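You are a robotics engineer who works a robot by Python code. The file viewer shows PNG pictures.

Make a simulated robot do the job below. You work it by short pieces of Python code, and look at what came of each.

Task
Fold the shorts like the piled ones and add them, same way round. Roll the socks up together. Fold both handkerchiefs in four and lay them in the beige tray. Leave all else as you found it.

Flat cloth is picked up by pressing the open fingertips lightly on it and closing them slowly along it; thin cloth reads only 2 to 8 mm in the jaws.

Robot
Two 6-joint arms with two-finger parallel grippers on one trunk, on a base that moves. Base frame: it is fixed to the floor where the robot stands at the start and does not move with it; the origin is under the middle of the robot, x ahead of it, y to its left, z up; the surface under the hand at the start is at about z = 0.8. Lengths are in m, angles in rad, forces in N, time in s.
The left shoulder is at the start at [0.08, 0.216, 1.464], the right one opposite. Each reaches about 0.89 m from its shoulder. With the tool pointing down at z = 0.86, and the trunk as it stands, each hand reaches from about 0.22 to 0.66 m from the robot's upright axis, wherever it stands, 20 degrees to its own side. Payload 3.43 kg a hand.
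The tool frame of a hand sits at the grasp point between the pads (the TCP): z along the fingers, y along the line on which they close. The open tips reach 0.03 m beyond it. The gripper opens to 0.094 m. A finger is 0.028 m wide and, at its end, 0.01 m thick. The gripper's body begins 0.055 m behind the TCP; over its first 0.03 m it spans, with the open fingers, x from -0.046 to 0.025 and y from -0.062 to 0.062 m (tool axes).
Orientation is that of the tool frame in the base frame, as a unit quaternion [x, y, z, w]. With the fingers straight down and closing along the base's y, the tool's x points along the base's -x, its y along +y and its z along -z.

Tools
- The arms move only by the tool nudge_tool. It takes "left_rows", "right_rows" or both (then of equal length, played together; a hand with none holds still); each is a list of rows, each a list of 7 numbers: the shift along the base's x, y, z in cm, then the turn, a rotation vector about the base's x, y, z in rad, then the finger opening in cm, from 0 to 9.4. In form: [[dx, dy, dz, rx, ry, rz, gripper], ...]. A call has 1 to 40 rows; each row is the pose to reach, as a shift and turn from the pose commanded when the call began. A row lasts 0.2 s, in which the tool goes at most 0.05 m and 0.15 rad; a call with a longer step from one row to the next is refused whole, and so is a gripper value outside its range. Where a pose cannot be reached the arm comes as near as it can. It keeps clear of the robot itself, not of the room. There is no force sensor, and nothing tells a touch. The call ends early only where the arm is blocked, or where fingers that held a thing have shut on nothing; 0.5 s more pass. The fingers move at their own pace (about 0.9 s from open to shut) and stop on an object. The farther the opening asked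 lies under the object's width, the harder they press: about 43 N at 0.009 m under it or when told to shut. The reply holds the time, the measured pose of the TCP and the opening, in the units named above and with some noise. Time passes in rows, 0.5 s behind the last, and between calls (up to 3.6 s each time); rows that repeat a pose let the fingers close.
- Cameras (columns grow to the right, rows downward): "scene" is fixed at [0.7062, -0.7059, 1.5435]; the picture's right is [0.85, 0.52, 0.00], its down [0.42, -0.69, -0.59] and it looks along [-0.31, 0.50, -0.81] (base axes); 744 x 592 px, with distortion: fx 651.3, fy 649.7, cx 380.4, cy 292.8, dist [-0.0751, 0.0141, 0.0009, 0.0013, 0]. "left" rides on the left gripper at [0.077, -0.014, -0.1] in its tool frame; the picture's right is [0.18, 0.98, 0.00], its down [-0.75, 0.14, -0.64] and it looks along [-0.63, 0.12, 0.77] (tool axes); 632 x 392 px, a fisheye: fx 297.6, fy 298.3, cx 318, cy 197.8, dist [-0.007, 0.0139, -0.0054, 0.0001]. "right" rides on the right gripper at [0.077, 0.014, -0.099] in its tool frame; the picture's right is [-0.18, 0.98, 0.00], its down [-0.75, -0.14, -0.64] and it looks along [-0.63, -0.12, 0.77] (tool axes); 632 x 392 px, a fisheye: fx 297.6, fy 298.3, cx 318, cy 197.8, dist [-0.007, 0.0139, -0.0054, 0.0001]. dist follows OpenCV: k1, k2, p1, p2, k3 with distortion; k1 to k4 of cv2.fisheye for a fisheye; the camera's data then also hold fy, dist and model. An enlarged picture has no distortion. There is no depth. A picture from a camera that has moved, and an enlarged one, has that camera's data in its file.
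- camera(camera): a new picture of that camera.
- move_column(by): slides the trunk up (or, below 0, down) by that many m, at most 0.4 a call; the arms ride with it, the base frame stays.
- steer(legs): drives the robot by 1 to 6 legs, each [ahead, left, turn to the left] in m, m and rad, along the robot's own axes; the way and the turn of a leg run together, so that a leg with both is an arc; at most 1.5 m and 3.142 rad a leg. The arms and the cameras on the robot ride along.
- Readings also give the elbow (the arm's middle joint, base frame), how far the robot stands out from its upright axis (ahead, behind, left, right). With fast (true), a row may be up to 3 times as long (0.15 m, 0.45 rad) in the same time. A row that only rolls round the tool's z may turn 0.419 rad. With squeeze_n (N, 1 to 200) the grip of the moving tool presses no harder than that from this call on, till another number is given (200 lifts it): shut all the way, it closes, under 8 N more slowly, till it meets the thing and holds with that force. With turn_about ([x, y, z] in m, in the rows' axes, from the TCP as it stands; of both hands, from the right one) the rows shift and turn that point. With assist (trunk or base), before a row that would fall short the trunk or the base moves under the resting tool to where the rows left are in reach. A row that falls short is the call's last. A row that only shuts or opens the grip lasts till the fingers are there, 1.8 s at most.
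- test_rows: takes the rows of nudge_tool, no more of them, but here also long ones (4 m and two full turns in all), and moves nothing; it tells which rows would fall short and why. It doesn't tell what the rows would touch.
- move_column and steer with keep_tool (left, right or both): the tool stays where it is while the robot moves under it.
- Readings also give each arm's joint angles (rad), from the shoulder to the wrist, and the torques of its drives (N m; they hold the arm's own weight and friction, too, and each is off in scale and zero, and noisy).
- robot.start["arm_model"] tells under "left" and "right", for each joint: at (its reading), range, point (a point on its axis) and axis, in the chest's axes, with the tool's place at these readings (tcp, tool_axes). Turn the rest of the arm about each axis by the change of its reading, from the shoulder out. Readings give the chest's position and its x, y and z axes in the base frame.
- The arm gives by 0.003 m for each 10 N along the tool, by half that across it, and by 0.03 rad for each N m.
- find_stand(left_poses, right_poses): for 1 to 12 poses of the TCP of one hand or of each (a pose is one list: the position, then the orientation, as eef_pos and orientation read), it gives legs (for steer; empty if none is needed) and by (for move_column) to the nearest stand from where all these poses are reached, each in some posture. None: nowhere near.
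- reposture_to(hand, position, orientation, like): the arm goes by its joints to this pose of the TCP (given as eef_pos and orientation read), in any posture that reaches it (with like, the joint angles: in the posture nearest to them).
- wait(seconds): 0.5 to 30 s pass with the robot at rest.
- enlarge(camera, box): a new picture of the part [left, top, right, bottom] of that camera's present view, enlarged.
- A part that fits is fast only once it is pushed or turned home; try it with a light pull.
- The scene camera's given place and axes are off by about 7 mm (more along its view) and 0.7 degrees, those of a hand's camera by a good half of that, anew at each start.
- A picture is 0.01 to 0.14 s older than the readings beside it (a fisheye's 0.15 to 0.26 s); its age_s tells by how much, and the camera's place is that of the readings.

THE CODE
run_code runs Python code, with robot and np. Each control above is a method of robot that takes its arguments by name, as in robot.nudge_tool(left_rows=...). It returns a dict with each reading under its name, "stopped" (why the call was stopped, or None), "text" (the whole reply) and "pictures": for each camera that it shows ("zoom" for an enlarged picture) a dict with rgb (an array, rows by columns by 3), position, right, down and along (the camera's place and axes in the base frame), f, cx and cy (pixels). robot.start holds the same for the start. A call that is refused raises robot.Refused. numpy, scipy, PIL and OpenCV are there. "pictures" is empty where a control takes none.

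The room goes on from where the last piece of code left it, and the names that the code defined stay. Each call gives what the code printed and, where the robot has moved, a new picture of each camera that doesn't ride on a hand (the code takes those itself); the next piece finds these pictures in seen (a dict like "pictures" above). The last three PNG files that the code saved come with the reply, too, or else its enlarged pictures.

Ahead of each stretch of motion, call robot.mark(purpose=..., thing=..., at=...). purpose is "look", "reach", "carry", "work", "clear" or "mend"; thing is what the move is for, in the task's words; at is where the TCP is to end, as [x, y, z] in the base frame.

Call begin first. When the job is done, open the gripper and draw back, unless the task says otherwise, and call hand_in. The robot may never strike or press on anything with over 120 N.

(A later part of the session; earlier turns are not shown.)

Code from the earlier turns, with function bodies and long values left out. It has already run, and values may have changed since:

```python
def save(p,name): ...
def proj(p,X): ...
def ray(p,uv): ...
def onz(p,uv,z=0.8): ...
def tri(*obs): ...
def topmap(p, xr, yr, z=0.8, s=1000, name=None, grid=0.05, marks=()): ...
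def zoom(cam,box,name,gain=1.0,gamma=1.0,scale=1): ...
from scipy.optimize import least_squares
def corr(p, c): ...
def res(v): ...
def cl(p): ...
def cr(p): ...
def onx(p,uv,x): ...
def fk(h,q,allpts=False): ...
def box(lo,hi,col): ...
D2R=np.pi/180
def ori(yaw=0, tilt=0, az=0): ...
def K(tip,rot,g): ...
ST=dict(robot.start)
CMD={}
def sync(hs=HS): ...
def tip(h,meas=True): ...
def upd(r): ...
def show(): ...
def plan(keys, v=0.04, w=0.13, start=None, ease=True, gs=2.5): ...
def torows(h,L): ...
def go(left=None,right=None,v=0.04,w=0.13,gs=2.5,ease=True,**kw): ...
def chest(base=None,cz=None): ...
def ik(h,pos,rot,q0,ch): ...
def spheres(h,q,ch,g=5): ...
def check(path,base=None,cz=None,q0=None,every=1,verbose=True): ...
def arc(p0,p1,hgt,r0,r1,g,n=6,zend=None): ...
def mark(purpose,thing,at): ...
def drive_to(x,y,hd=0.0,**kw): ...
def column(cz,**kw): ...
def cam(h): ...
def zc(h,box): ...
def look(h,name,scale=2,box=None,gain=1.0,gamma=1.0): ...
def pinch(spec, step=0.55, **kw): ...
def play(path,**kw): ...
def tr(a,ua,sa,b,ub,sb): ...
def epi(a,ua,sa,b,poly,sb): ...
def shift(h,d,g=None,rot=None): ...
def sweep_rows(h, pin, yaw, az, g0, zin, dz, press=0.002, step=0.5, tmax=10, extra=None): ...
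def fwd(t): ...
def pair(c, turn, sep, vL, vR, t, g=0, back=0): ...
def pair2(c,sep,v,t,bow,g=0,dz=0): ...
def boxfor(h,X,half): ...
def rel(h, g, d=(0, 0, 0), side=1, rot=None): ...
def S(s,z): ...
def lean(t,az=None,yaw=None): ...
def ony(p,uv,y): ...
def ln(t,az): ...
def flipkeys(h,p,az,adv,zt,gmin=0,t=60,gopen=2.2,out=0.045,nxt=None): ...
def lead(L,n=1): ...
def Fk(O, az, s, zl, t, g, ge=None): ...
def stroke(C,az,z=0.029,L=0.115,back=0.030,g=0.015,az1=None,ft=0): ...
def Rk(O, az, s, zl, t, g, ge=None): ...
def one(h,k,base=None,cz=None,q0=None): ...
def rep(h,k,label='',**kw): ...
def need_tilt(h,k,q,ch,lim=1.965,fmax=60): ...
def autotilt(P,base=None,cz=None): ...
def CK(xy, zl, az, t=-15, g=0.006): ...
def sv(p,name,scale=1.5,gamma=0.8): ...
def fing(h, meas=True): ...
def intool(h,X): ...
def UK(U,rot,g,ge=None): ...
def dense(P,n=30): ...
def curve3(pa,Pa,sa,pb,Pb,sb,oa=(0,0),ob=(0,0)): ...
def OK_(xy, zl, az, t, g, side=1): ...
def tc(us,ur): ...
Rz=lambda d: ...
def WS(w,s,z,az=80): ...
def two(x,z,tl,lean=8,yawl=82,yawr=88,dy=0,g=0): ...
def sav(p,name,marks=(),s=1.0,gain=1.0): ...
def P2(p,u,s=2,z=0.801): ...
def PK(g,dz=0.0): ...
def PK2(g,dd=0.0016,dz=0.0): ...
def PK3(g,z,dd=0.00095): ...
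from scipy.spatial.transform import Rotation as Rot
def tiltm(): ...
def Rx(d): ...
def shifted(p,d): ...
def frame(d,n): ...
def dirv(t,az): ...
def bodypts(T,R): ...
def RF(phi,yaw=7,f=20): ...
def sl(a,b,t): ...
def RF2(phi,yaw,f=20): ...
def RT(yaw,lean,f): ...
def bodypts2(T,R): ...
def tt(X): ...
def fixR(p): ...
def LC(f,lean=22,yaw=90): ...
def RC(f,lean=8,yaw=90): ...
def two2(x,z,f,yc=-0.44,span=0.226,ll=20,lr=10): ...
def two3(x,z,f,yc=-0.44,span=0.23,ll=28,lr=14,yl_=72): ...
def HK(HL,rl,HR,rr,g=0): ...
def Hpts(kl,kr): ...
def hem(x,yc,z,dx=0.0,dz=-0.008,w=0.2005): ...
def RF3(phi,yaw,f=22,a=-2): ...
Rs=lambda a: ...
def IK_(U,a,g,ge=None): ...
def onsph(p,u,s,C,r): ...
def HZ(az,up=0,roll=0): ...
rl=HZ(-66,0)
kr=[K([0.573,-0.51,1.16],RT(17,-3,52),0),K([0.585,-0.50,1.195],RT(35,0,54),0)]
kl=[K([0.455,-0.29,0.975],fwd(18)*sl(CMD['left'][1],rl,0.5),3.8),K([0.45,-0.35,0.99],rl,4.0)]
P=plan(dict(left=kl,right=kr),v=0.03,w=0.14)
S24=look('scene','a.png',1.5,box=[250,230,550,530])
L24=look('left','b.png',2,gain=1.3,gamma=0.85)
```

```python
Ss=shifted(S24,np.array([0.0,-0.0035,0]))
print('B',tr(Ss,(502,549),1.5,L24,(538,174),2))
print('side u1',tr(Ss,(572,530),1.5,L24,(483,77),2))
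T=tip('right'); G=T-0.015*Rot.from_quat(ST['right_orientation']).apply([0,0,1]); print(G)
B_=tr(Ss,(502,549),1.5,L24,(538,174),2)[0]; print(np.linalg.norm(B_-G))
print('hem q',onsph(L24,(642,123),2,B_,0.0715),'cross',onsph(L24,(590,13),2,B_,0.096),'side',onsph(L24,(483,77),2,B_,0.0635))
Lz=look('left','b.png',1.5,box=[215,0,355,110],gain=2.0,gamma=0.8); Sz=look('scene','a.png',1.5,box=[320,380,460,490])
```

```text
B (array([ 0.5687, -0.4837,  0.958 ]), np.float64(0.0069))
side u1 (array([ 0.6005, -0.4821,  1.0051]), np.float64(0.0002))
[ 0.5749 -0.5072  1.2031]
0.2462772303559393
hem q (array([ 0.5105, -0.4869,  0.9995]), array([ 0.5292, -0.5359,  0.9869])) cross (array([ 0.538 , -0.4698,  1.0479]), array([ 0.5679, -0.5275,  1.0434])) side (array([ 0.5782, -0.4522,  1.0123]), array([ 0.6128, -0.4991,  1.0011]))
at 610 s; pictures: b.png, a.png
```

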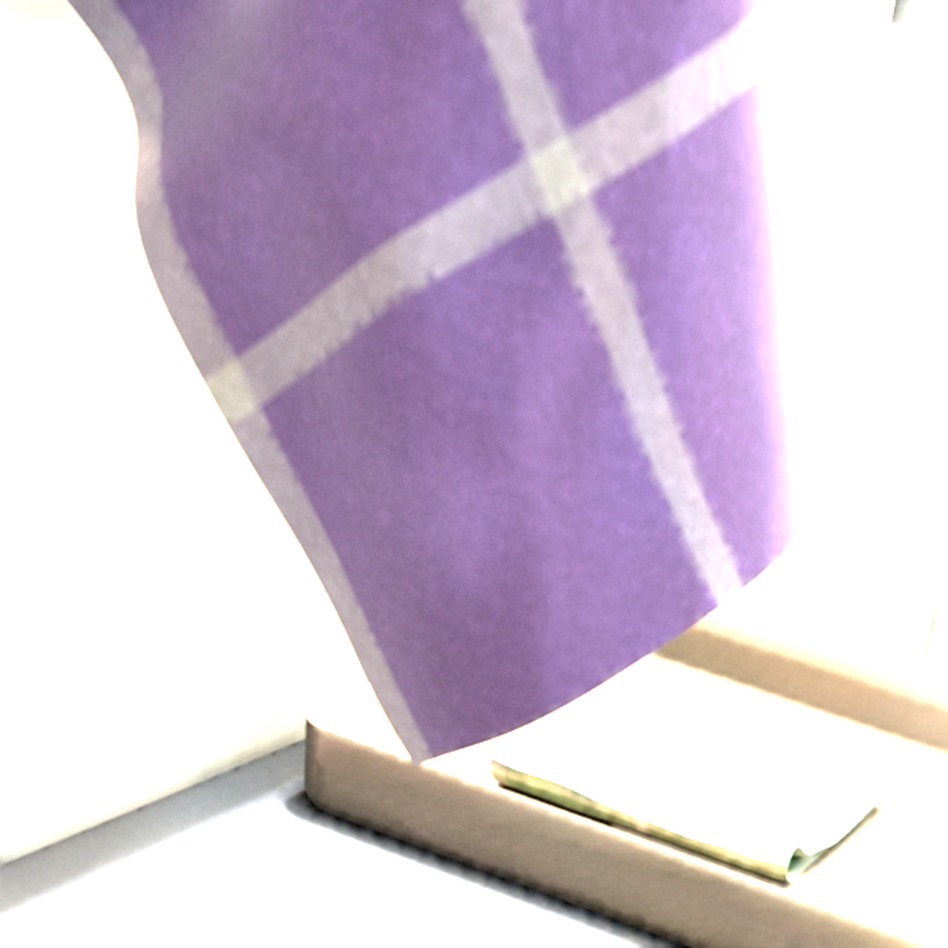

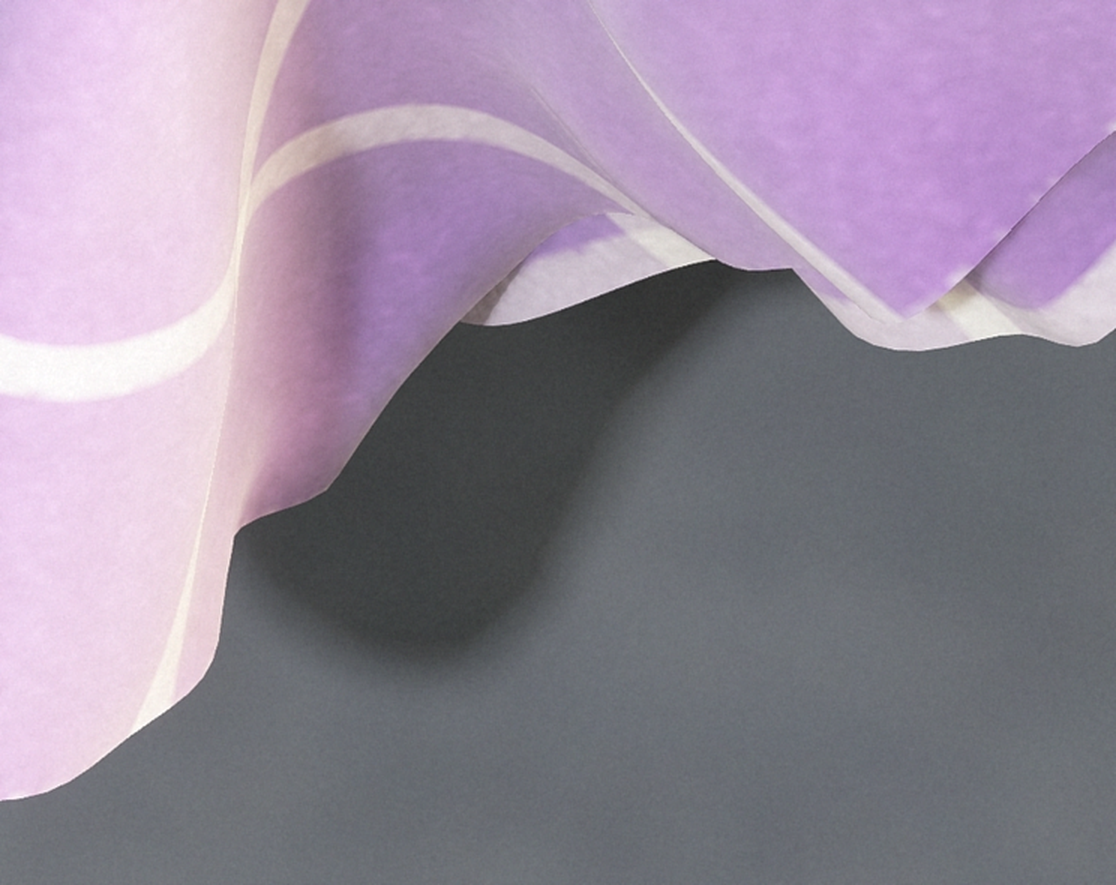

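```python
Su=np.array([0.6005,-0.4821,1.0051])
uv=dict(B=(420,762),S=(221,400),H=(731,594),C=(557,176))
print('B',onsph(Lz,uv['B'],1.5,Su,0.0635),'C',onsph(Lz,uv['C'],1.5,Su,0.0715))
obj=dict(B=(0,0),S=(0.0635,0),H=(0,0.0715),C=(0.0635,0.0715))
rays={k:ray(Lz,np.array(v)/1.5) for k,v in uv.items()}; rays={k:v/np.linalg.norm(v) for k,v in rays.items()}
ks=list(uv)
def res(t):
    X={k:Lz['position']+t[i]*rays[k] for i,k in enumerate(ks)}; r=[]
    for i,a in enumerate(ks):
        for b in ks[i+1:]: r.append(np.linalg.norm(X[a]-X[b])-np.linalg.norm(np.subtract(obj[a],obj[b])))
    r.append(0.5*(t[1]-np.linalg.norm(Su-Lz['position'])))
    return r
sols=[]
rng=np.random.default_rng(0)
for i in range(40):
    s=least_squares(res,0.32+rng.uniform(-.05,.05,4)); 
    if not any(np.abs(s.x-o).max()<0.002 for o in sols):
        sols.append(s.x); X={k:Lz['position']+s.x[i]*rays[k] for i,k in enumerate(ks)}
        n=np.cross(X['C']-X['B'],X['S']-X['H']); print(round(np.sqrt(2*s.cost),4),X,n/np.linalg.norm(n),{k:round(np.linalg.norm(X[k]-G),3) for k in ks})
print('flat distances to grip',{k:round(np.hypot(0.2-obj[k][0],0.143-obj[k][1]),3) for k in ks})
```

```text
B (array([ 0.5543, -0.4732,  0.9624]), array([ 0.5678, -0.4965,  0.9526])) C (array([ 0.5423, -0.4783,  1.0464]), array([ 0.5727, -0.5368,  1.0417]))
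0.0052 {'B': array([ 0.5666, -0.4944,  0.9535]), 'S': array([ 0.6043, -0.4864,  1.0042]), 'H': array([ 0.5102, -0.4896,  0.9988]), 'C': array([ 0.5475, -0.4884,  1.0456])} [-0.0295  0.997  -0.0713] {'B': np.float64(0.25), 'S': np.float64(0.202), 'H': np.float64(0.215), 'C': np.float64(0.161)}
0.0074 {'B': array([ 0.5582, -0.4799,  0.9596]), 'S': array([ 0.6001, -0.4808,  1.0055]), 'H': array([ 0.5288, -0.5391,  0.986 ]), 'C': array([ 0.5688, -0.5294,  1.0423])} [-0.6355  0.624   0.4547] {'B': np.float64(0.246), 'S': np.float64(0.201), 'H': np.float64(0.224), 'C': np.float64(0.162)}
flat distances to grip {'B': np.float64(0.246), 'S': np.float64(0.198), 'H': np.float64(0.212), 'C': np.float64(0.154)}
at 610 s; pictures: none, as the robot has not moved
```

```python
Gn=np.array([0.56,-0.50,1.238]); r0=CMD['right'][1]
def GK(Gp,a): r=Rz(a)*r0; return K(np.array(Gp)+0.015*r.apply([0,0,1]),r,0)
Bn=Gn+Rz(-45).apply(np.array([0.5666,-0.4944,0.9535])-G); rl=HZ(-45,20); dl=rl.apply([0,0,1]); tl=rl.apply([1,0,0])
Tt=Bn+0.014*tl+0.001*dl; print(Bn,Tt)
kl=[K([0.485,-0.39,0.985],HZ(-56,10),3.6),K(Tt-0.06*dl,rl,3.2)]
kr=[GK((G+Gn)/2,-22.5),GK(Gn,-45)]
P=plan(dict(left=kl,right=kr),v=0.02,w=0.07); print(len(P['right'])); q=check(P,every=3)
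check(dict(left=[K(Tt,rl,3.2)],right=[kr[-1]]),q0=q)
mark('mend','purple handkerchief',kl[-1][0])
print(play(P)); show()
```

```text
[ 0.5632 -0.4851  0.9884] [ 0.5605 -0.4824  1.0019]
13
 0 | l [ 0.60 -0.15  1.71  1.58 -1.72  1.56] e0.000 wall0.332 sill0.34 tab0.136 | r [-0.40  0.39  2.27  0.15 -1.73 -0.09] e0.000 wall0.223 sill0.19 tab0.274 | gap 0.266
 3 | l [ 0.51 -0.19  1.67  1.67 -1.56  1.48] e0.000 wall0.317 sill0.32 tab0.120 | r [-0.51  0.40  2.29 -0.09 -1.76  0.05] e0.000 wall0.227 sill0.20 tab0.278 | gap 0.254
 6 | l [ 0.40 -0.21  1.62  1.80 -1.38  1.36] e0.000 wall0.302 sill0.29 tab0.098 | r [-0.61  0.44  2.27 -0.34 -1.80  0.17] e0.000 wall0.231 sill0.20 tab0.284 | gap 0.239
 9 | l [ 0.24 -0.21  1.55  1.98 -1.20  1.19] e0.000 wall0.287 sill0.27 tab0.076 | r [-0.71  0.49  2.22 -0.57 -1.85  0.29] e0.000 wall0.236 sill0.21 tab0.294 | gap 0.230
12 | l [ 0.08 -0.20  1.47  2.19 -1.06  0.98] e0.000 wall0.274 sill0.25 tab0.058 | r [-0.77  0.54  2.15 -0.75 -1.89  0.38] e0.000 wall0.238 sill0.22 tab0.303 | gap 0.207
 0 | l [-0.06 -0.11  1.46  2.24 -0.90  0.95] e0.000 wall0.234 sill0.19 tab0.079 | r [-0.77  0.54  2.15 -0.75 -1.89  0.38] e0.000 wall0.238 sill0.22 tab0.303 | gap 0.188
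True
left tip [ 0.5204 -0.4428  0.9808] err mm [-0.2 -0.3 -0.6] rot 0.007 open 0.0313 q [0.089, -0.202, 0.0, 1.484, 2.183, -1.054, 0.988] tau [-0.87, 4.64, 1.27, 9.11, 0.82, -0.54, 0.16]
right tip [ 0.5718 -0.5028  1.2288] err mm [-0.1 -0.7 -0.4] rot 0.002 open 0.0018 q [-0.771, 0.536, 0.0, 2.15, -0.756, -1.89, 0.379] tau [-0.07, 12.97, -0.3, 3.11, -0.49, 1.37, -0.19]
t 613.4 base [0.0233, -0.519, -0.014] chest [0.0243, -0.5212, 1.3905]
at 613 s; pictures: scene
```

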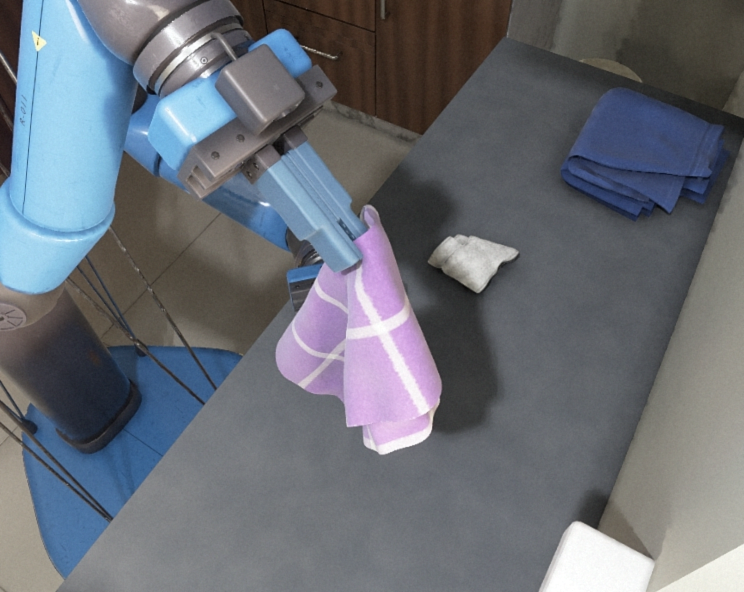

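```python
S25=look('scene','a.png',1.5,box=[180,200,480,500]); L25=look('left','b.png',2,gain=1.3,gamma=0.85); R25=look('right','c.png',2,gain=1.3)
```

```text
at 615 s; pictures: a.png, b.png, c.png
```

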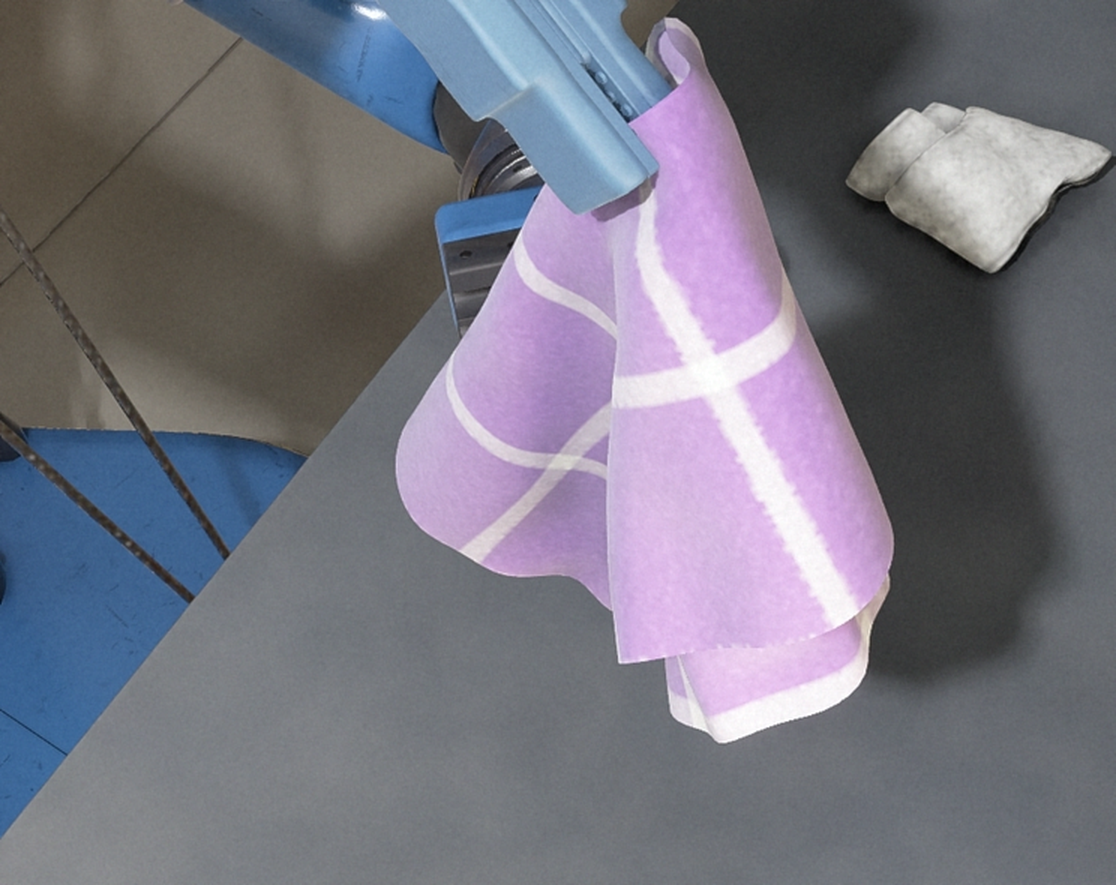

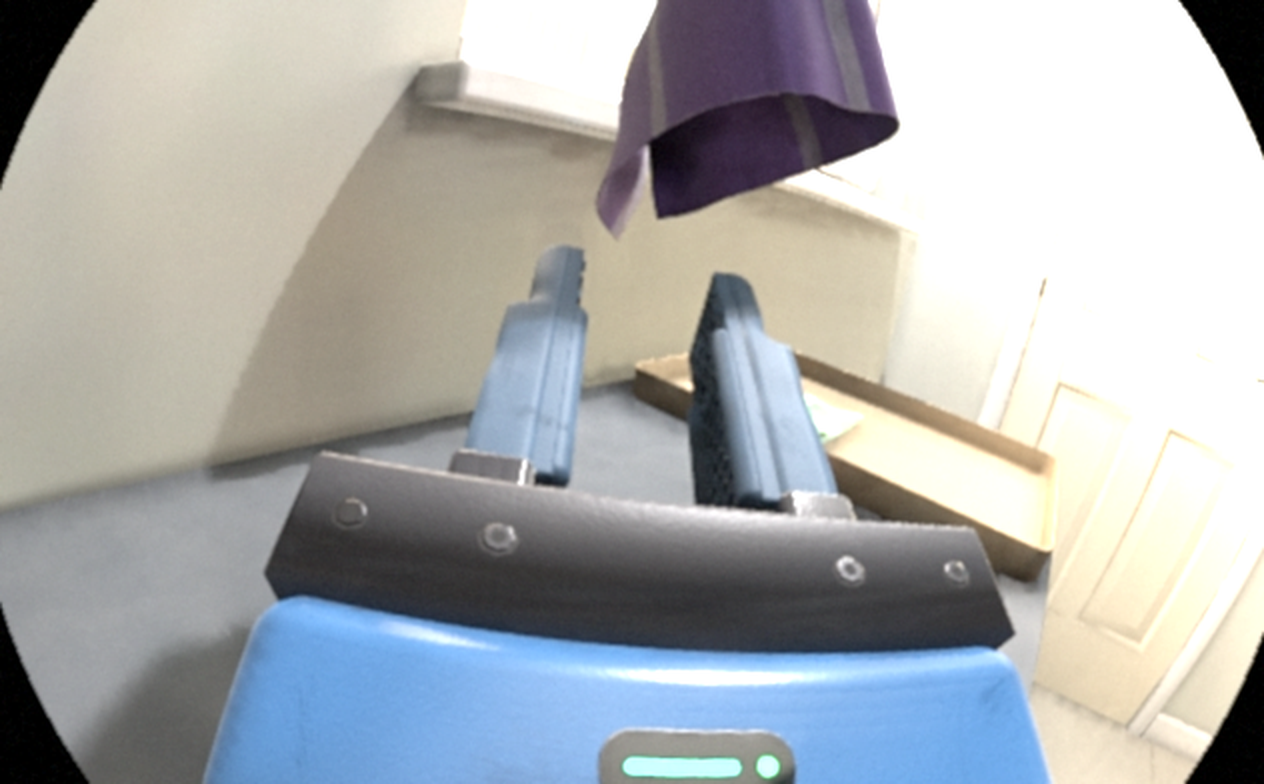

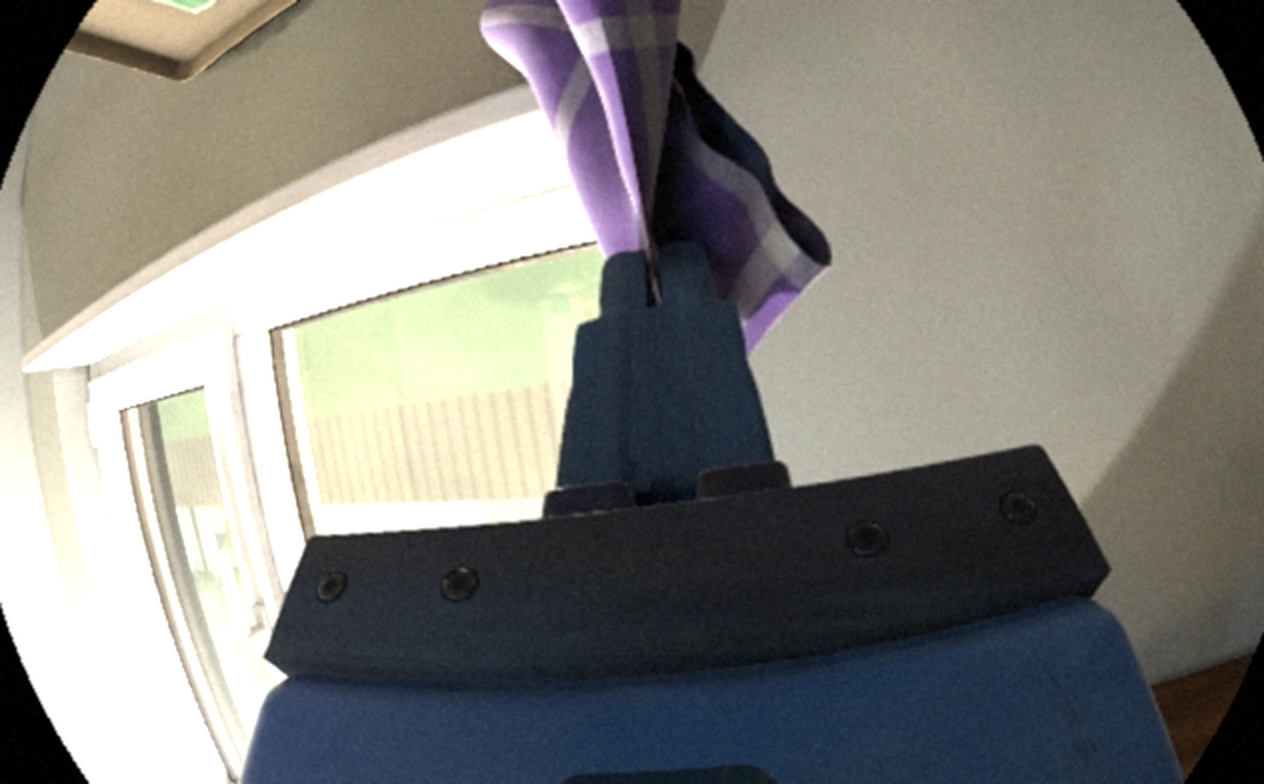

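```python
T=tip('right'); G=T-0.015*Rot.from_quat(ST['right_orientation']).apply([0,0,1])
M=Rot.from_quat(ST['left_orientation']).as_matrix(); TL=tip('left')
Lz=look('left','b.png',1.5,box=[280,0,460,150],gain=1.8,gamma=0.8)
def tf(X): return np.round(M.T@(X-TL),4)
for n,u in [('B',(615,238)),('A',(657,217)),('H',(657,135)),('bulge',(597,205))]:
    D=ray(L25,np.array(u)/2); D/=np.linalg.norm(D)
    print(n,[(tf(L25['position']+t*D),round(np.linalg.norm(L25['position']+t*D-G),3)) for t in (0.15,0.17,0.19,0.21,0.23)])
print('pred',tf(Bn),np.array(proj(L25,Bn)).ravel()*2)
for s in(-1,1): print('finger',s,np.array(proj(L25,TL+0.014*M[:,0]+s*0.0157*M[:,1])).ravel()*2)
```

```text
B [(array([ 0.0144, -0.009 ,  0.0063]), np.float64(0.252)), (array([ 0.006 , -0.0082,  0.0244]), np.float64(0.248)), (array([-0.0023, -0.0073,  0.0426]), np.float64(0.247)), (array([-0.0106, -0.0064,  0.0608]), np.float64(0.247)), (array([-0.0189, -0.0056,  0.0789]), np.float64(0.249))]
A [(array([0.021 , 0.0004, 0.0084]), np.float64(0.244)), (array([0.0136, 0.0025, 0.0268]), np.float64(0.24)), (array([0.0062, 0.0046, 0.0453]), np.float64(0.238)), (array([-0.0013,  0.0067,  0.0637]), np.float64(0.237)), (array([-0.0087,  0.0088,  0.0822]), np.float64(0.238))]
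H [(array([ 0.0402, -0.0033,  0.015 ]), np.float64(0.225)), (array([ 0.0353, -0.0017,  0.0343]), np.float64(0.218)), (array([ 0.0305, -0.    ,  0.0537]), np.float64(0.212)), (array([0.0256, 0.0016, 0.073 ]), np.float64(0.209)), (array([0.0207, 0.0032, 0.0923]), np.float64(0.207))]
bulge [(array([ 0.0212, -0.0148,  0.0094]), np.float64(0.245)), (array([ 0.0138, -0.0147,  0.0279]), np.float64(0.241)), (array([ 0.0064, -0.0146,  0.0465]), np.float64(0.238)), (array([-0.0011, -0.0145,  0.0651]), np.float64(0.238)), (array([-0.0085, -0.0144,  0.0837]), np.float64(0.239))]
pred [-0.0132 -0.0001  0.0592] [631.4821 249.124 ]
finger -1 [586.5741 245.8368]
finger 1 [713.4478 267.2622]
at 615 s; pictures: b.png
```

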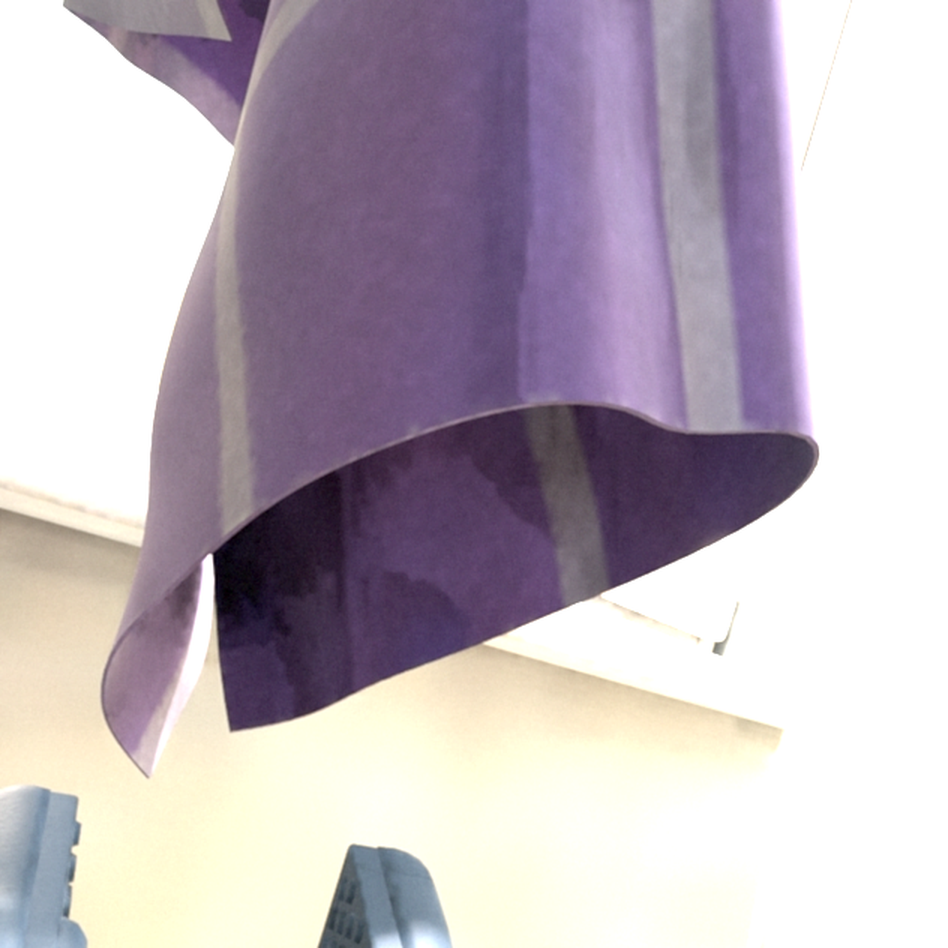

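```python
Ss=shifted(S25,np.array([0.0,-0.0035,0])); X,e=tr(Ss,(475,556),1.5,L25,(810,168),2); print('left-half stripe end',X,e,tf(X),np.linalg.norm(X-G))
T1=tip('left',False)+M@np.array([0.001,-0.012,0.03])
mark('mend','purple handkerchief',K(T1,rl,2.6)[0])
print(go(left=[K(T1,rl,2.6)],v=0.012)); show()
Lz2=look('left','b.png',1.5,box=[280,10,470,170],gain=1.8,gamma=0.8); L26=look('left','c.png',2,gain=1.3,gamma=0.85)
```

```text
left-half stripe end [ 0.5184 -0.5216  1.03  ] 0.0018 [0.0278 0.0575 0.0675] 0.21273621793618477
True
left tip [ 0.5492 -0.4543  0.9921] err mm [ 0.4 -0.6 -0.3] rot 0.005 open 0.0264 q [0.042, -0.14, 0.0, 1.463, 2.192, -0.993, 0.997] tau [-0.5, 5.64, 0.78, 8.8, 0.81, -0.49, 0.16]
right tip [ 0.5719 -0.5028  1.2287] err mm [-0.  -0.7 -0.5] rot 0.004 open 0.0018 q [-0.771, 0.536, 0.0, 2.15, -0.754, -1.89, 0.379] tau [0.03, 13.22, -0.3, 2.7, -0.47, 1.36, -0.13]
t 615.6 base [0.0233, -0.5191, -0.014] chest [0.0243, -0.5212, 1.3905]
at 616 s; pictures: scene, b.png, c.png
```

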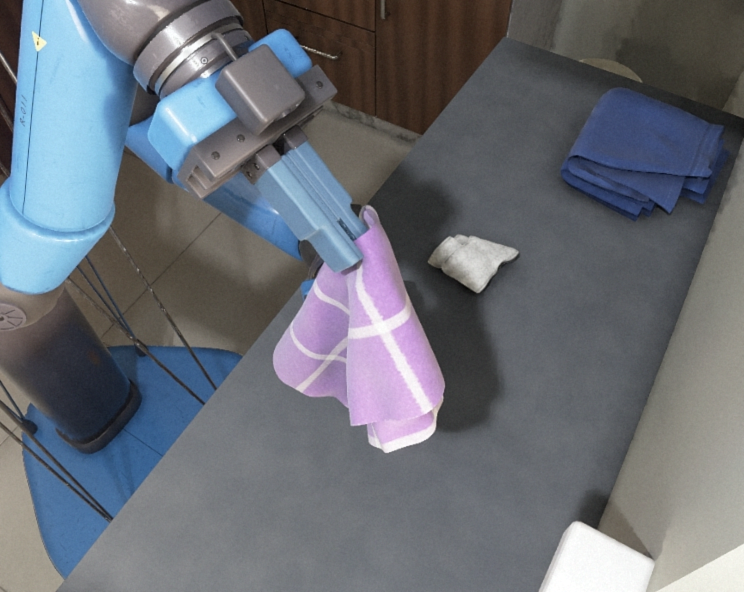

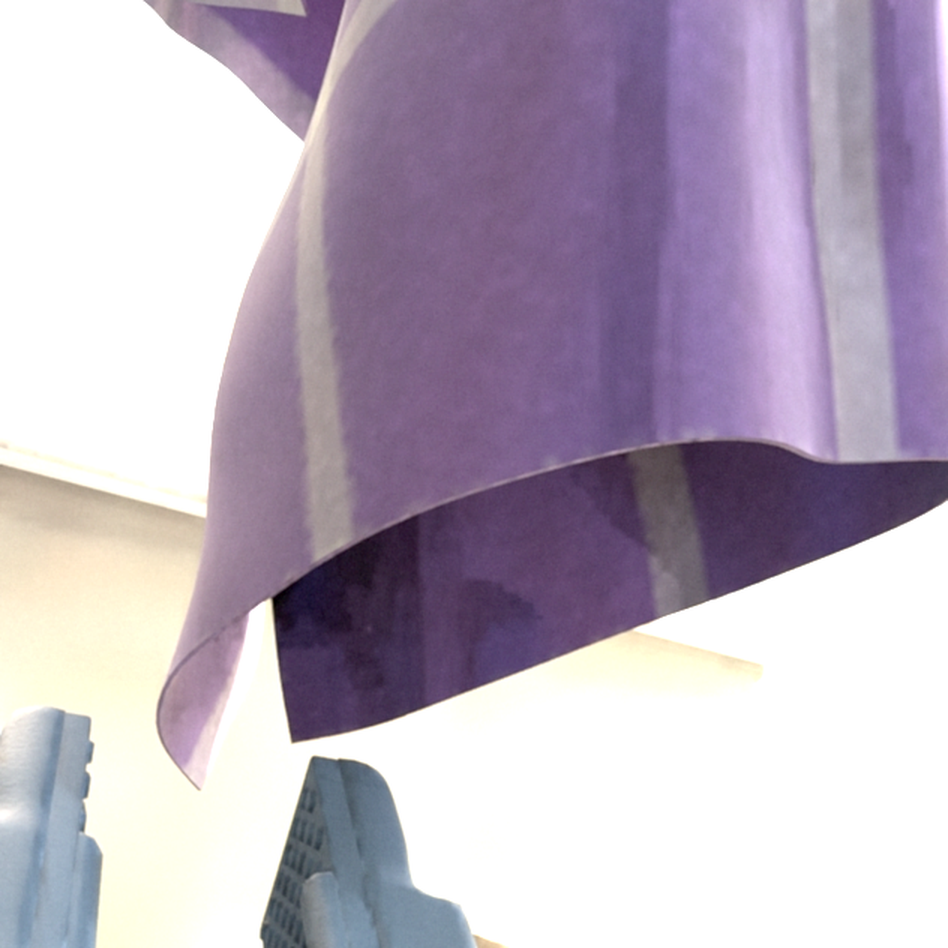

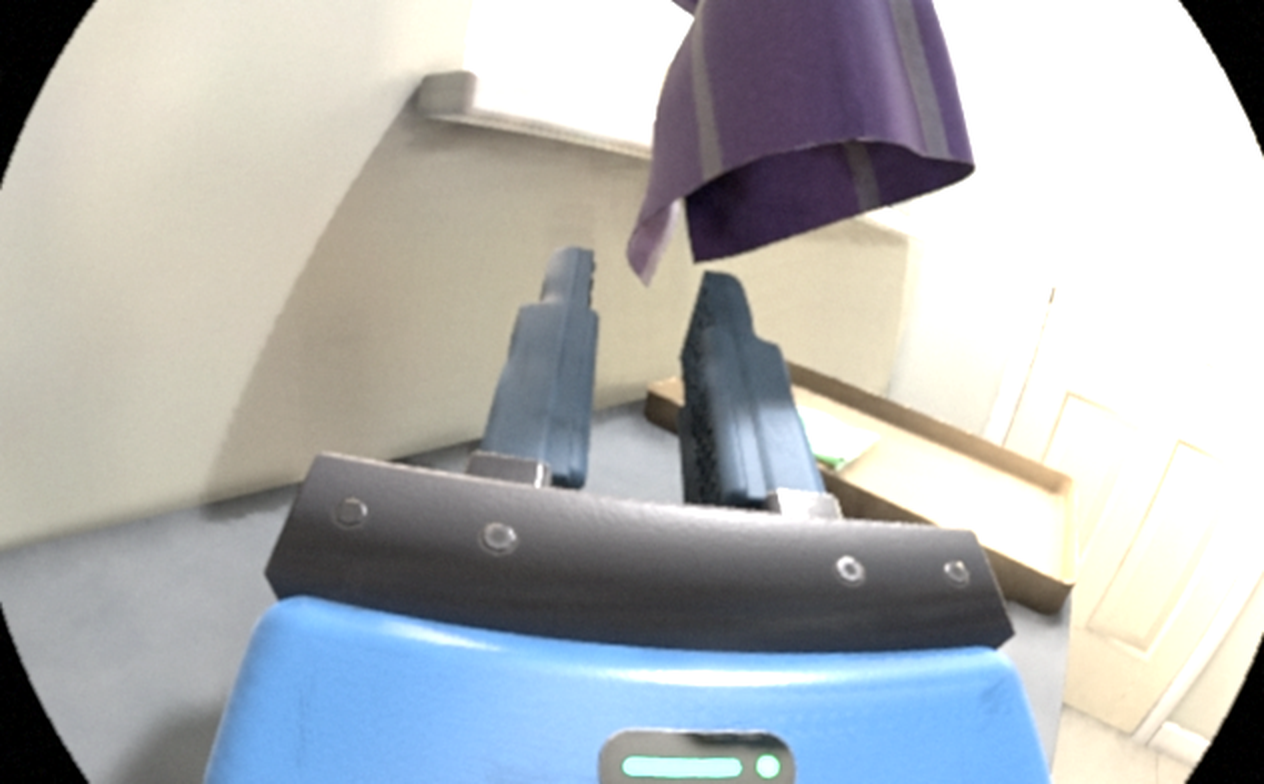

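```python
M=Rot.from_quat(ST['left_orientation']).as_matrix(); TL=tip('left')
for n,a,b in [('B',(149,777),(199,790)),('A',(231,731),(292,742)),('H',(237,523),(333,550)),('mid',(715,430),(868,461)),('lq',(586,597),(683,607)),('bulge',(103,690),(158,712))]:
    X,e=tr(Lz,a,1.5,Lz2,b,1.5); print(n,X,e,tf(X),round(np.linalg.norm(X-G),3))
for i in range(3):
    p=zc('left',[280,10,470,170]); g=p['rgb'].astype(float); m=(g[:,:,1]<g[:,:,2]-12)&(g[:,:,0]>g[:,:,1]+5); m[:,150:]=0; ys,xs=np.nonzero(m); k=ys.argmax(); print(xs[k]*1.5,ys[k]*1.5)
```

```text
B [ 0.5856 -0.5022  0.988 ] 0.0002 [-0.024   0.0083  0.0547] 0.251
A [ 0.5719 -0.5072  0.9994] 0.0002 [-0.0113  0.0216  0.0527] 0.239
H [ 0.5404 -0.462   1.0277] 0.0004 [0.0338 0.0118 0.0113] 0.214
mid [ 0.4939 -0.4926  1.0469] 0.0 [0.0555 0.0664 0.007 ] 0.202
lq [ 0.5215 -0.5286  1.0309] 0.0005 [0.0252 0.0724 0.0439] 0.212
bulge [ 0.5776 -0.4787  1.0024] 0.0003 [-0.0029 -0.0027  0.0386] 0.237
178.5 766.5
178.5 766.5
178.5 766.5
at 616 s; pictures: 1335_zoom.png, 1336_zoom.png, 1337_zoom.png
```

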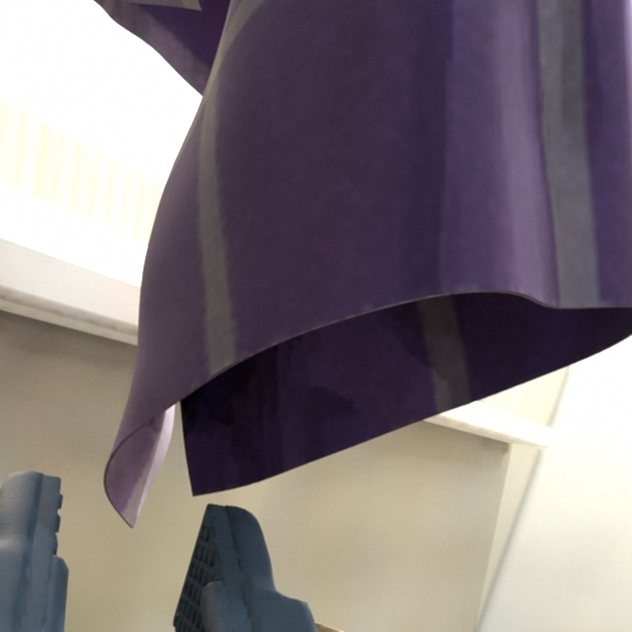

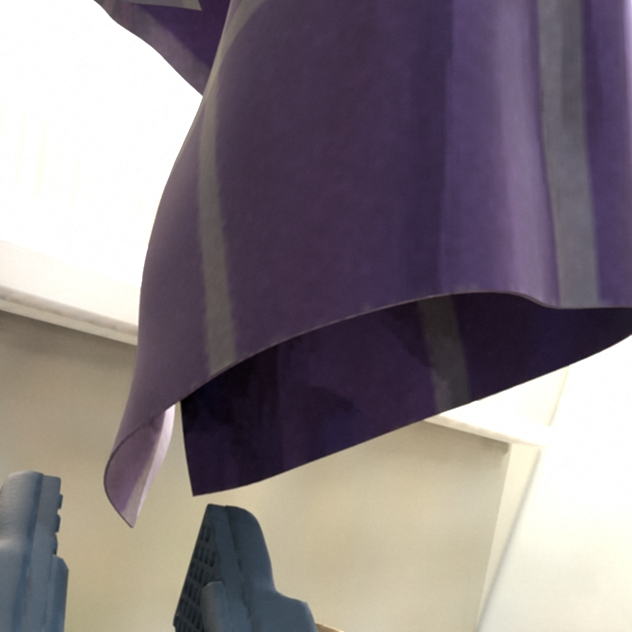

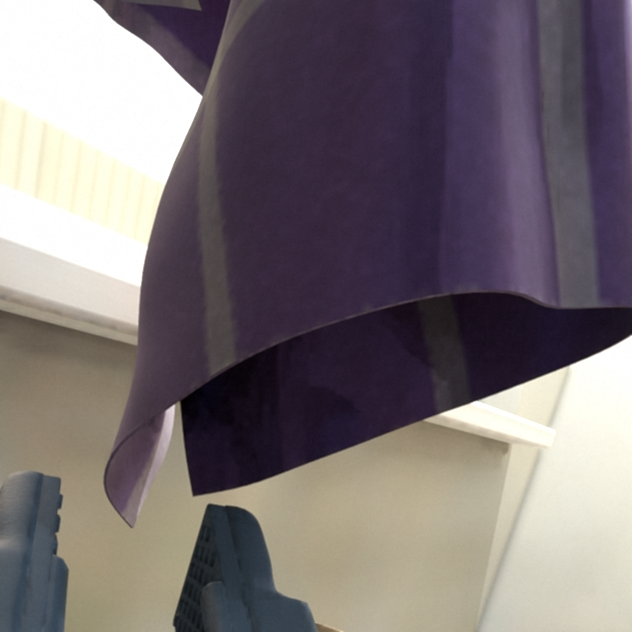

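```python
T0=tip('left',False); M=rl.as_matrix()
T2=T0+M@np.array([-0.0095,0.0015,0.055])
kl=[K(T0+M@np.array([-0.009,0.001,0.028]),rl,2.6),K(T2,rl,2.5),K(T2+M@np.array([0,0,0.0015]),rl,0),K(T2+M@np.array([0,0.0,0.0025]),rl,0)]
P=plan(dict(left=kl),v=[0.014,0.01,0.01,0.0005],gs=1.3,ease=False); print(len(P['left'])); q=check(P,every=5)
mark('mend','purple handkerchief',kl[-1][0])
print(play(P)); show()
Lz2=look('left','b.png',1.5,box=[260,40,440,200],gain=1.8,gamma=0.8)
```

```text
9
 0 | l [ 0.00 -0.11  1.43  2.22 -0.97  0.97] e0.000 wall0.238 sill0.20 tab0.069 | gap 0.196
 5 | l [-0.09 -0.03  1.39  2.26 -0.88  0.93] e0.000 wall0.215 sill0.17 tab0.079 | gap 0.180
 8 | l [-0.09 -0.03  1.38  2.26 -0.88  0.93] e0.000 wall0.218 sill0.17 tab0.080 | gap 0.179
True
left tip [ 0.5889 -0.4957  1.0033] err mm [ 0.6 -0.5  0.1] rot 0.007 open 0.0054 q [-0.091, -0.037, 0.0, 1.395, 2.262, -0.869, 0.932] tau [-1.37, 8.04, 1.35, 8.75, 0.67, -0.86, 0.07]
right tip [ 0.5719 -0.5027  1.2287] err mm [-0.  -0.6 -0.5] rot 0.004 open 0.0018 q [-0.771, 0.536, 0.0, 2.15, -0.754, -1.89, 0.379] tau [0.17, 13.15, -0.24, 2.96, -0.47, 1.35, -0.13]
t 619.0 base [0.0233, -0.519, -0.014] chest [0.0243, -0.5211, 1.3905]
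at 619 s; pictures: scene, b.png
```

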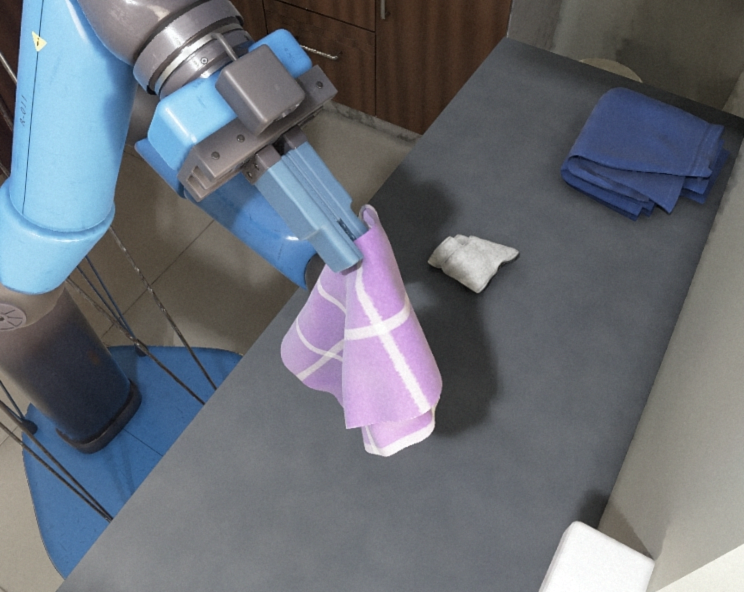

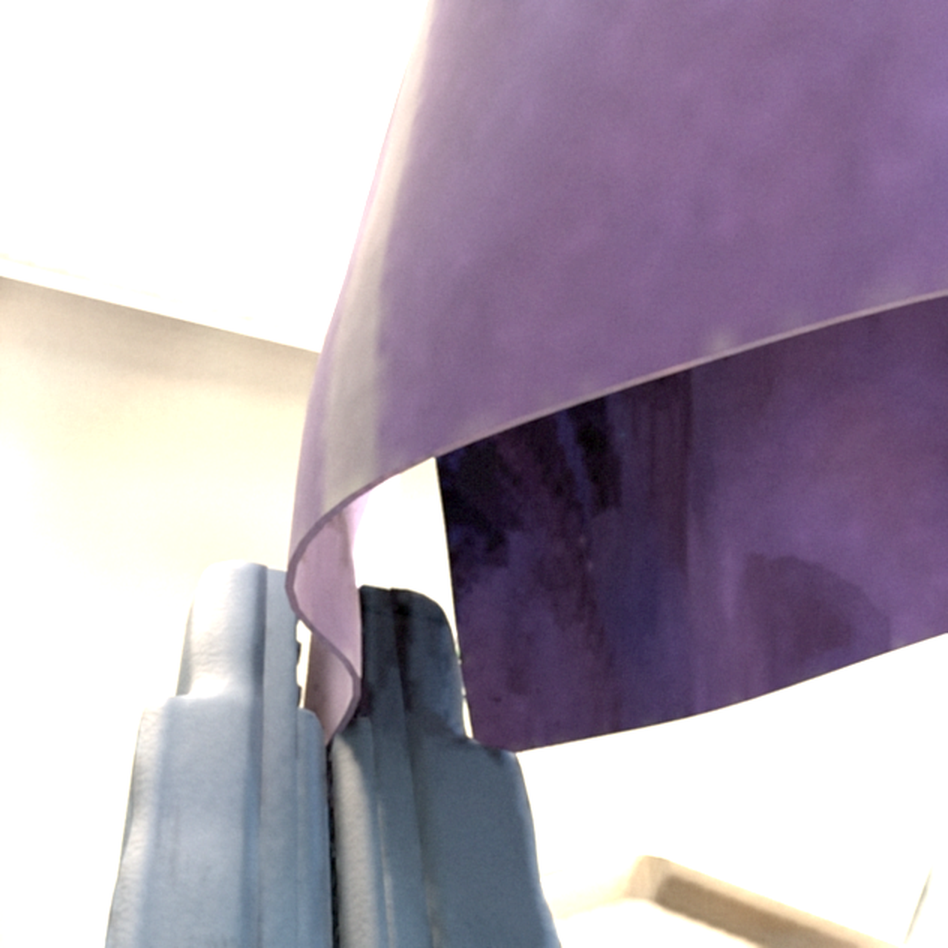

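```python
def RH(az,down,roll=0): return Rz(az)*fwd(90-down)*ori(0,0,0)*Rot.from_rotvec([0,0,roll*D2R])
print(RH(0,0,-90).as_matrix().round(2), (RH(-45,-20,180)*rl.inv()).magnitude())
kl=[K([0.595,-0.42,1.04],RH(-28,-6,-140),0),K([0.60,-0.365,1.11],RH(-5,10,-95),0),K([0.595,-0.36,1.165],RH(18,24,-52),0),K([0.585,-0.365,1.18],RH(35,32,-15),0)]
kr=[K([0.575,-0.535,1.21],RH(2,34),0),K([0.58,-0.555,1.15],RH(15,30),0),K([0.58,-0.535,1.085],RH(30,24),0),K([0.57,-0.49,1.04],RH(42,20),0)]
P=plan(dict(left=kl,right=kr),v=0.03,w=0.14); print(len(P['left'])); q=check(P,every=2)
print([round(np.linalg.norm((a[0]+0.03*a[1].apply([0,0,1]))-(b[0]+0.015*b[1].apply([0,0,1]))),3) for a,b in zip(P['left'],P['right'])])
print(robot.test_rows(left_rows=torows('left',P['left'][:20]),right_rows=torows('right',P['right'][:20]))['text'])
```

```text
[[ 0. -0.  1.]
 [-1.  0.  0.]
 [-0. -1. -0.]] 3.554447978966673e-16
25
 0 | l [-0.07 -0.05  1.43  2.22 -0.84  0.92] e0.000 wall0.217 sill0.17 tab0.088 | r [-0.76  0.53  2.17 -0.73 -1.89  0.36] e0.000 wall0.238 sill0.22 tab0.302 | gap 0.183
 2 | l [-0.03 -0.11  1.59  2.04 -0.72  0.88] e0.000 wall0.217 sill0.18 tab0.118 | r [-0.71  0.49  2.23 -0.65 -1.86  0.32] e0.000 wall0.238 sill0.22 tab0.294 | gap 0.166
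 4 | l [-0.00 -0.16  1.73  1.86 -0.60  0.85] e0.000 wall0.216 sill0.19 tab0.146 | r [-0.67  0.44  2.27 -0.57 -1.82  0.28] e0.000 wall0.237 sill0.21 tab0.317 | gap 0.150
 6 | l [-0.01 -0.20  1.85  1.66 -0.47  0.83] e0.000 wall0.215 sill0.19 tab0.172 | r [-0.62  0.39  2.31 -0.48 -1.78  0.24] e0.000 wall0.236 sill0.21 tab0.307 | gap 0.137
 8 | l [-0.00 -0.22  2.00  1.09 -0.44  1.18] e0.000 wall0.214 sill0.20 tab0.198 | r [-0.57  0.33  2.34 -0.38 -1.71  0.21] e0.000 wall0.234 sill0.20 tab0.326 | gap 0.122
10 | l [-0.02 -0.22  2.13  0.54 -0.50  1.50] e0.000 wall0.213 sill0.21 tab0.225 | r [-0.51  0.25  2.35 -0.28 -1.62  0.17] e0.000 wall0.232 sill0.19 tab0.311 | gap 0.102
12 | l [-0.09 -0.20  2.23  0.10 -0.62  1.69] e0.000 wall0.212 sill0.22 tab0.251 | r [-0.46  0.18  2.35 -0.19 -1.51  0.13] e0.000 wall0.230 sill0.18 tab0.324 | gap 0.078
14 | l [-0.17 -0.14  2.30 -0.19 -0.84  1.71] e0.000 wall0.212 sill0.22 tab0.279 | r [-0.41  0.11  2.34 -0.08 -1.38  0.06] e0.000 wall0.230 sill0.18 tab0.307 | gap 0.055
16 | l [-0.26 -0.04  2.36 -0.37 -1.13  1.59] e0.000 wall0.212 sill0.23 tab0.306 | r [-0.37  0.04  2.30  0.03 -1.24 -0.02] e0.000 wall0.229 sill0.17 tab0.282 | gap 0.041
18 | l [-0.35  0.08  2.36 -0.55 -1.37  1.42] e0.000 wall0.213 sill0.23 tab0.303 | r [-0.34 -0.01  2.24  0.16 -1.11 -0.14] e0.000 wall0.229 sill0.17 tab0.254 | gap 0.038
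20 | l [-0.41  0.18  2.33 -0.69 -1.56  1.21] e0.000 wall0.215 sill0.23 tab0.293 | r [-0.31 -0.04  2.18  0.30 -1.01 -0.27] e0.000 wall0.229 sill0.17 tab0.228 | gap 0.046
22 | l [-0.45  0.28  2.28 -0.80 -1.72  0.97] e0.000 wall0.218 sill0.23 tab0.280 | r [-0.31 -0.05  2.11  0.43 -0.92 -0.41] e0.000 wall0.232 sill0.17 tab0.203 | gap 0.057
24 | l [-0.49  0.34  2.22 -0.90 -1.81  0.80] e0.000 wall0.222 sill0.24 tab0.289 | r [-0.32 -0.06  2.04  0.53 -0.87 -0.52] e0.000 wall0.237 sill0.18 tab0.184 | gap 0.062
[np.float64(0.235), np.float64(0.231), np.float64(0.228), np.float64(0.224), np.float64(0.221), np.float64(0.218), np.float64(0.215), np.float64(0.212), np.float64(0.209), np.float64(0.207), np.float64(0.205), np.float64(0.205), np.float64(0.204), np.float64(0.202), np.float64(0.199), np.float64(0.197), np.float64(0.196), np.float64(0.196), np.float64(0.197), np.float64(0.198), np.float64(0.199), np.float64(0.198), np.float64(0.196), np.float64(0.193), np.float64(0.192)]
every row is in reach
at 623 s; pictures: scene
```

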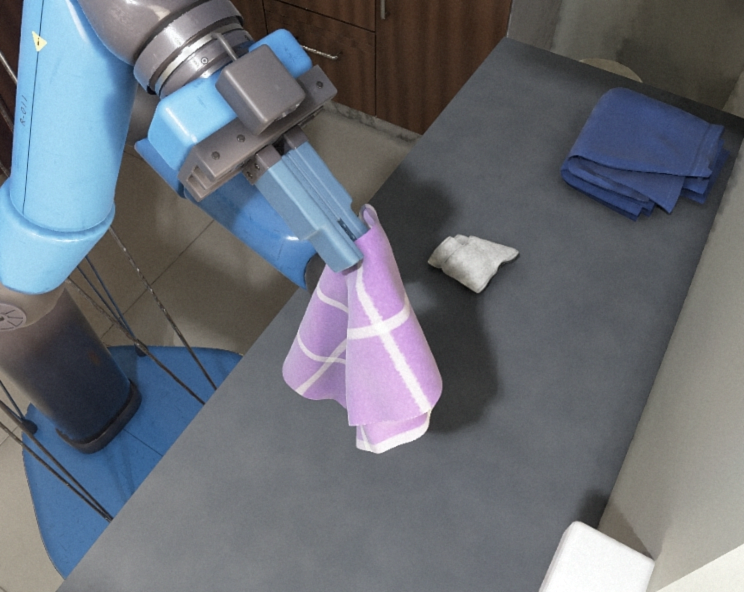

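```python
kr=[K([0.575,-0.54,1.21],RH(2,34),0),K([0.58,-0.568,1.145],RH(15,30),0),K([0.58,-0.546,1.078],RH(30,24),0),K([0.57,-0.50,1.03],RH(42,20),0)]
P=plan(dict(left=kl,right=kr),v=0.03,w=0.14); print(len(P['left'])); q=check(P,every=4)
mark('mend','purple handkerchief',kl[-1][0])
print(play(P)); show()
S27=look('scene','a.png',1.5,box=[230,120,560,480]); L27=look('left','b.png',2,gain=1.3,gamma=0.85); R27=look('right','c.png',2,gain=1.3)
```

```text
25
 0 | l [-0.07 -0.05  1.43  2.22 -0.84  0.92] e0.000 wall0.217 sill0.17 tab0.088 | r [-0.75  0.53  2.17 -0.73 -1.89  0.36] e0.000 wall0.238 sill0.22 tab0.302 | gap 0.184
 4 | l [-0.00 -0.16  1.73  1.86 -0.60  0.85] e0.000 wall0.216 sill0.19 tab0.146 | r [-0.66  0.44  2.28 -0.56 -1.83  0.27] e0.000 wall0.237 sill0.21 tab0.316 | gap 0.152
 8 | l [-0.00 -0.22  2.00  1.09 -0.44  1.18] e0.000 wall0.214 sill0.20 tab0.198 | r [-0.55  0.32  2.35 -0.37 -1.71  0.20] e0.000 wall0.234 sill0.20 tab0.325 | gap 0.128
12 | l [-0.09 -0.20  2.23  0.10 -0.62  1.69] e0.000 wall0.212 sill0.22 tab0.251 | r [-0.42  0.16  2.36 -0.16 -1.49  0.11] e0.000 wall0.230 sill0.18 tab0.321 | gap 0.088
16 | l [-0.26 -0.04  2.36 -0.37 -1.13  1.59] e0.000 wall0.212 sill0.23 tab0.306 | r [-0.33  0.02  2.30  0.07 -1.23 -0.05] e0.000 wall0.229 sill0.17 tab0.276 | gap 0.054
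20 | l [-0.41  0.18  2.33 -0.69 -1.56  1.21] e0.000 wall0.215 sill0.23 tab0.293 | r [-0.28 -0.05  2.17  0.34 -0.99 -0.31] e0.000 wall0.229 sill0.17 tab0.220 | gap 0.059
24 | l [-0.49  0.34  2.22 -0.90 -1.81  0.80] e0.000 wall0.222 sill0.24 tab0.289 | r [-0.29 -0.08  2.03  0.58 -0.85 -0.57] e0.000 wall0.237 sill0.18 tab0.174 | gap 0.076
True
left tip [ 0.5855 -0.3659  1.18  ] err mm [ 0.5 -0.9 -0. ] rot 0.002 open 0.005 q [-0.49, 0.335, 0.0, 2.222, -0.901, -1.81, 0.796] tau [-0.71, 13.12, 1.15, 6.55, -0.43, 1.03, 0.16]
right tip [ 0.57   -0.5005  1.0299] err mm [ 0.  -0.5 -0.1] rot 0.004 open 0.0018 q [-0.3, -0.077, 0.0, 2.03, 0.569, -0.853, -0.559] tau [0.01, 6.92, -0.17, 5.22, 0.51, 1.29, -0.18]
t 628.6 base [0.0233, -0.5191, -0.014] chest [0.0243, -0.5213, 1.3905]
at 630 s; pictures: scene, a.png, b.png, c.png
```

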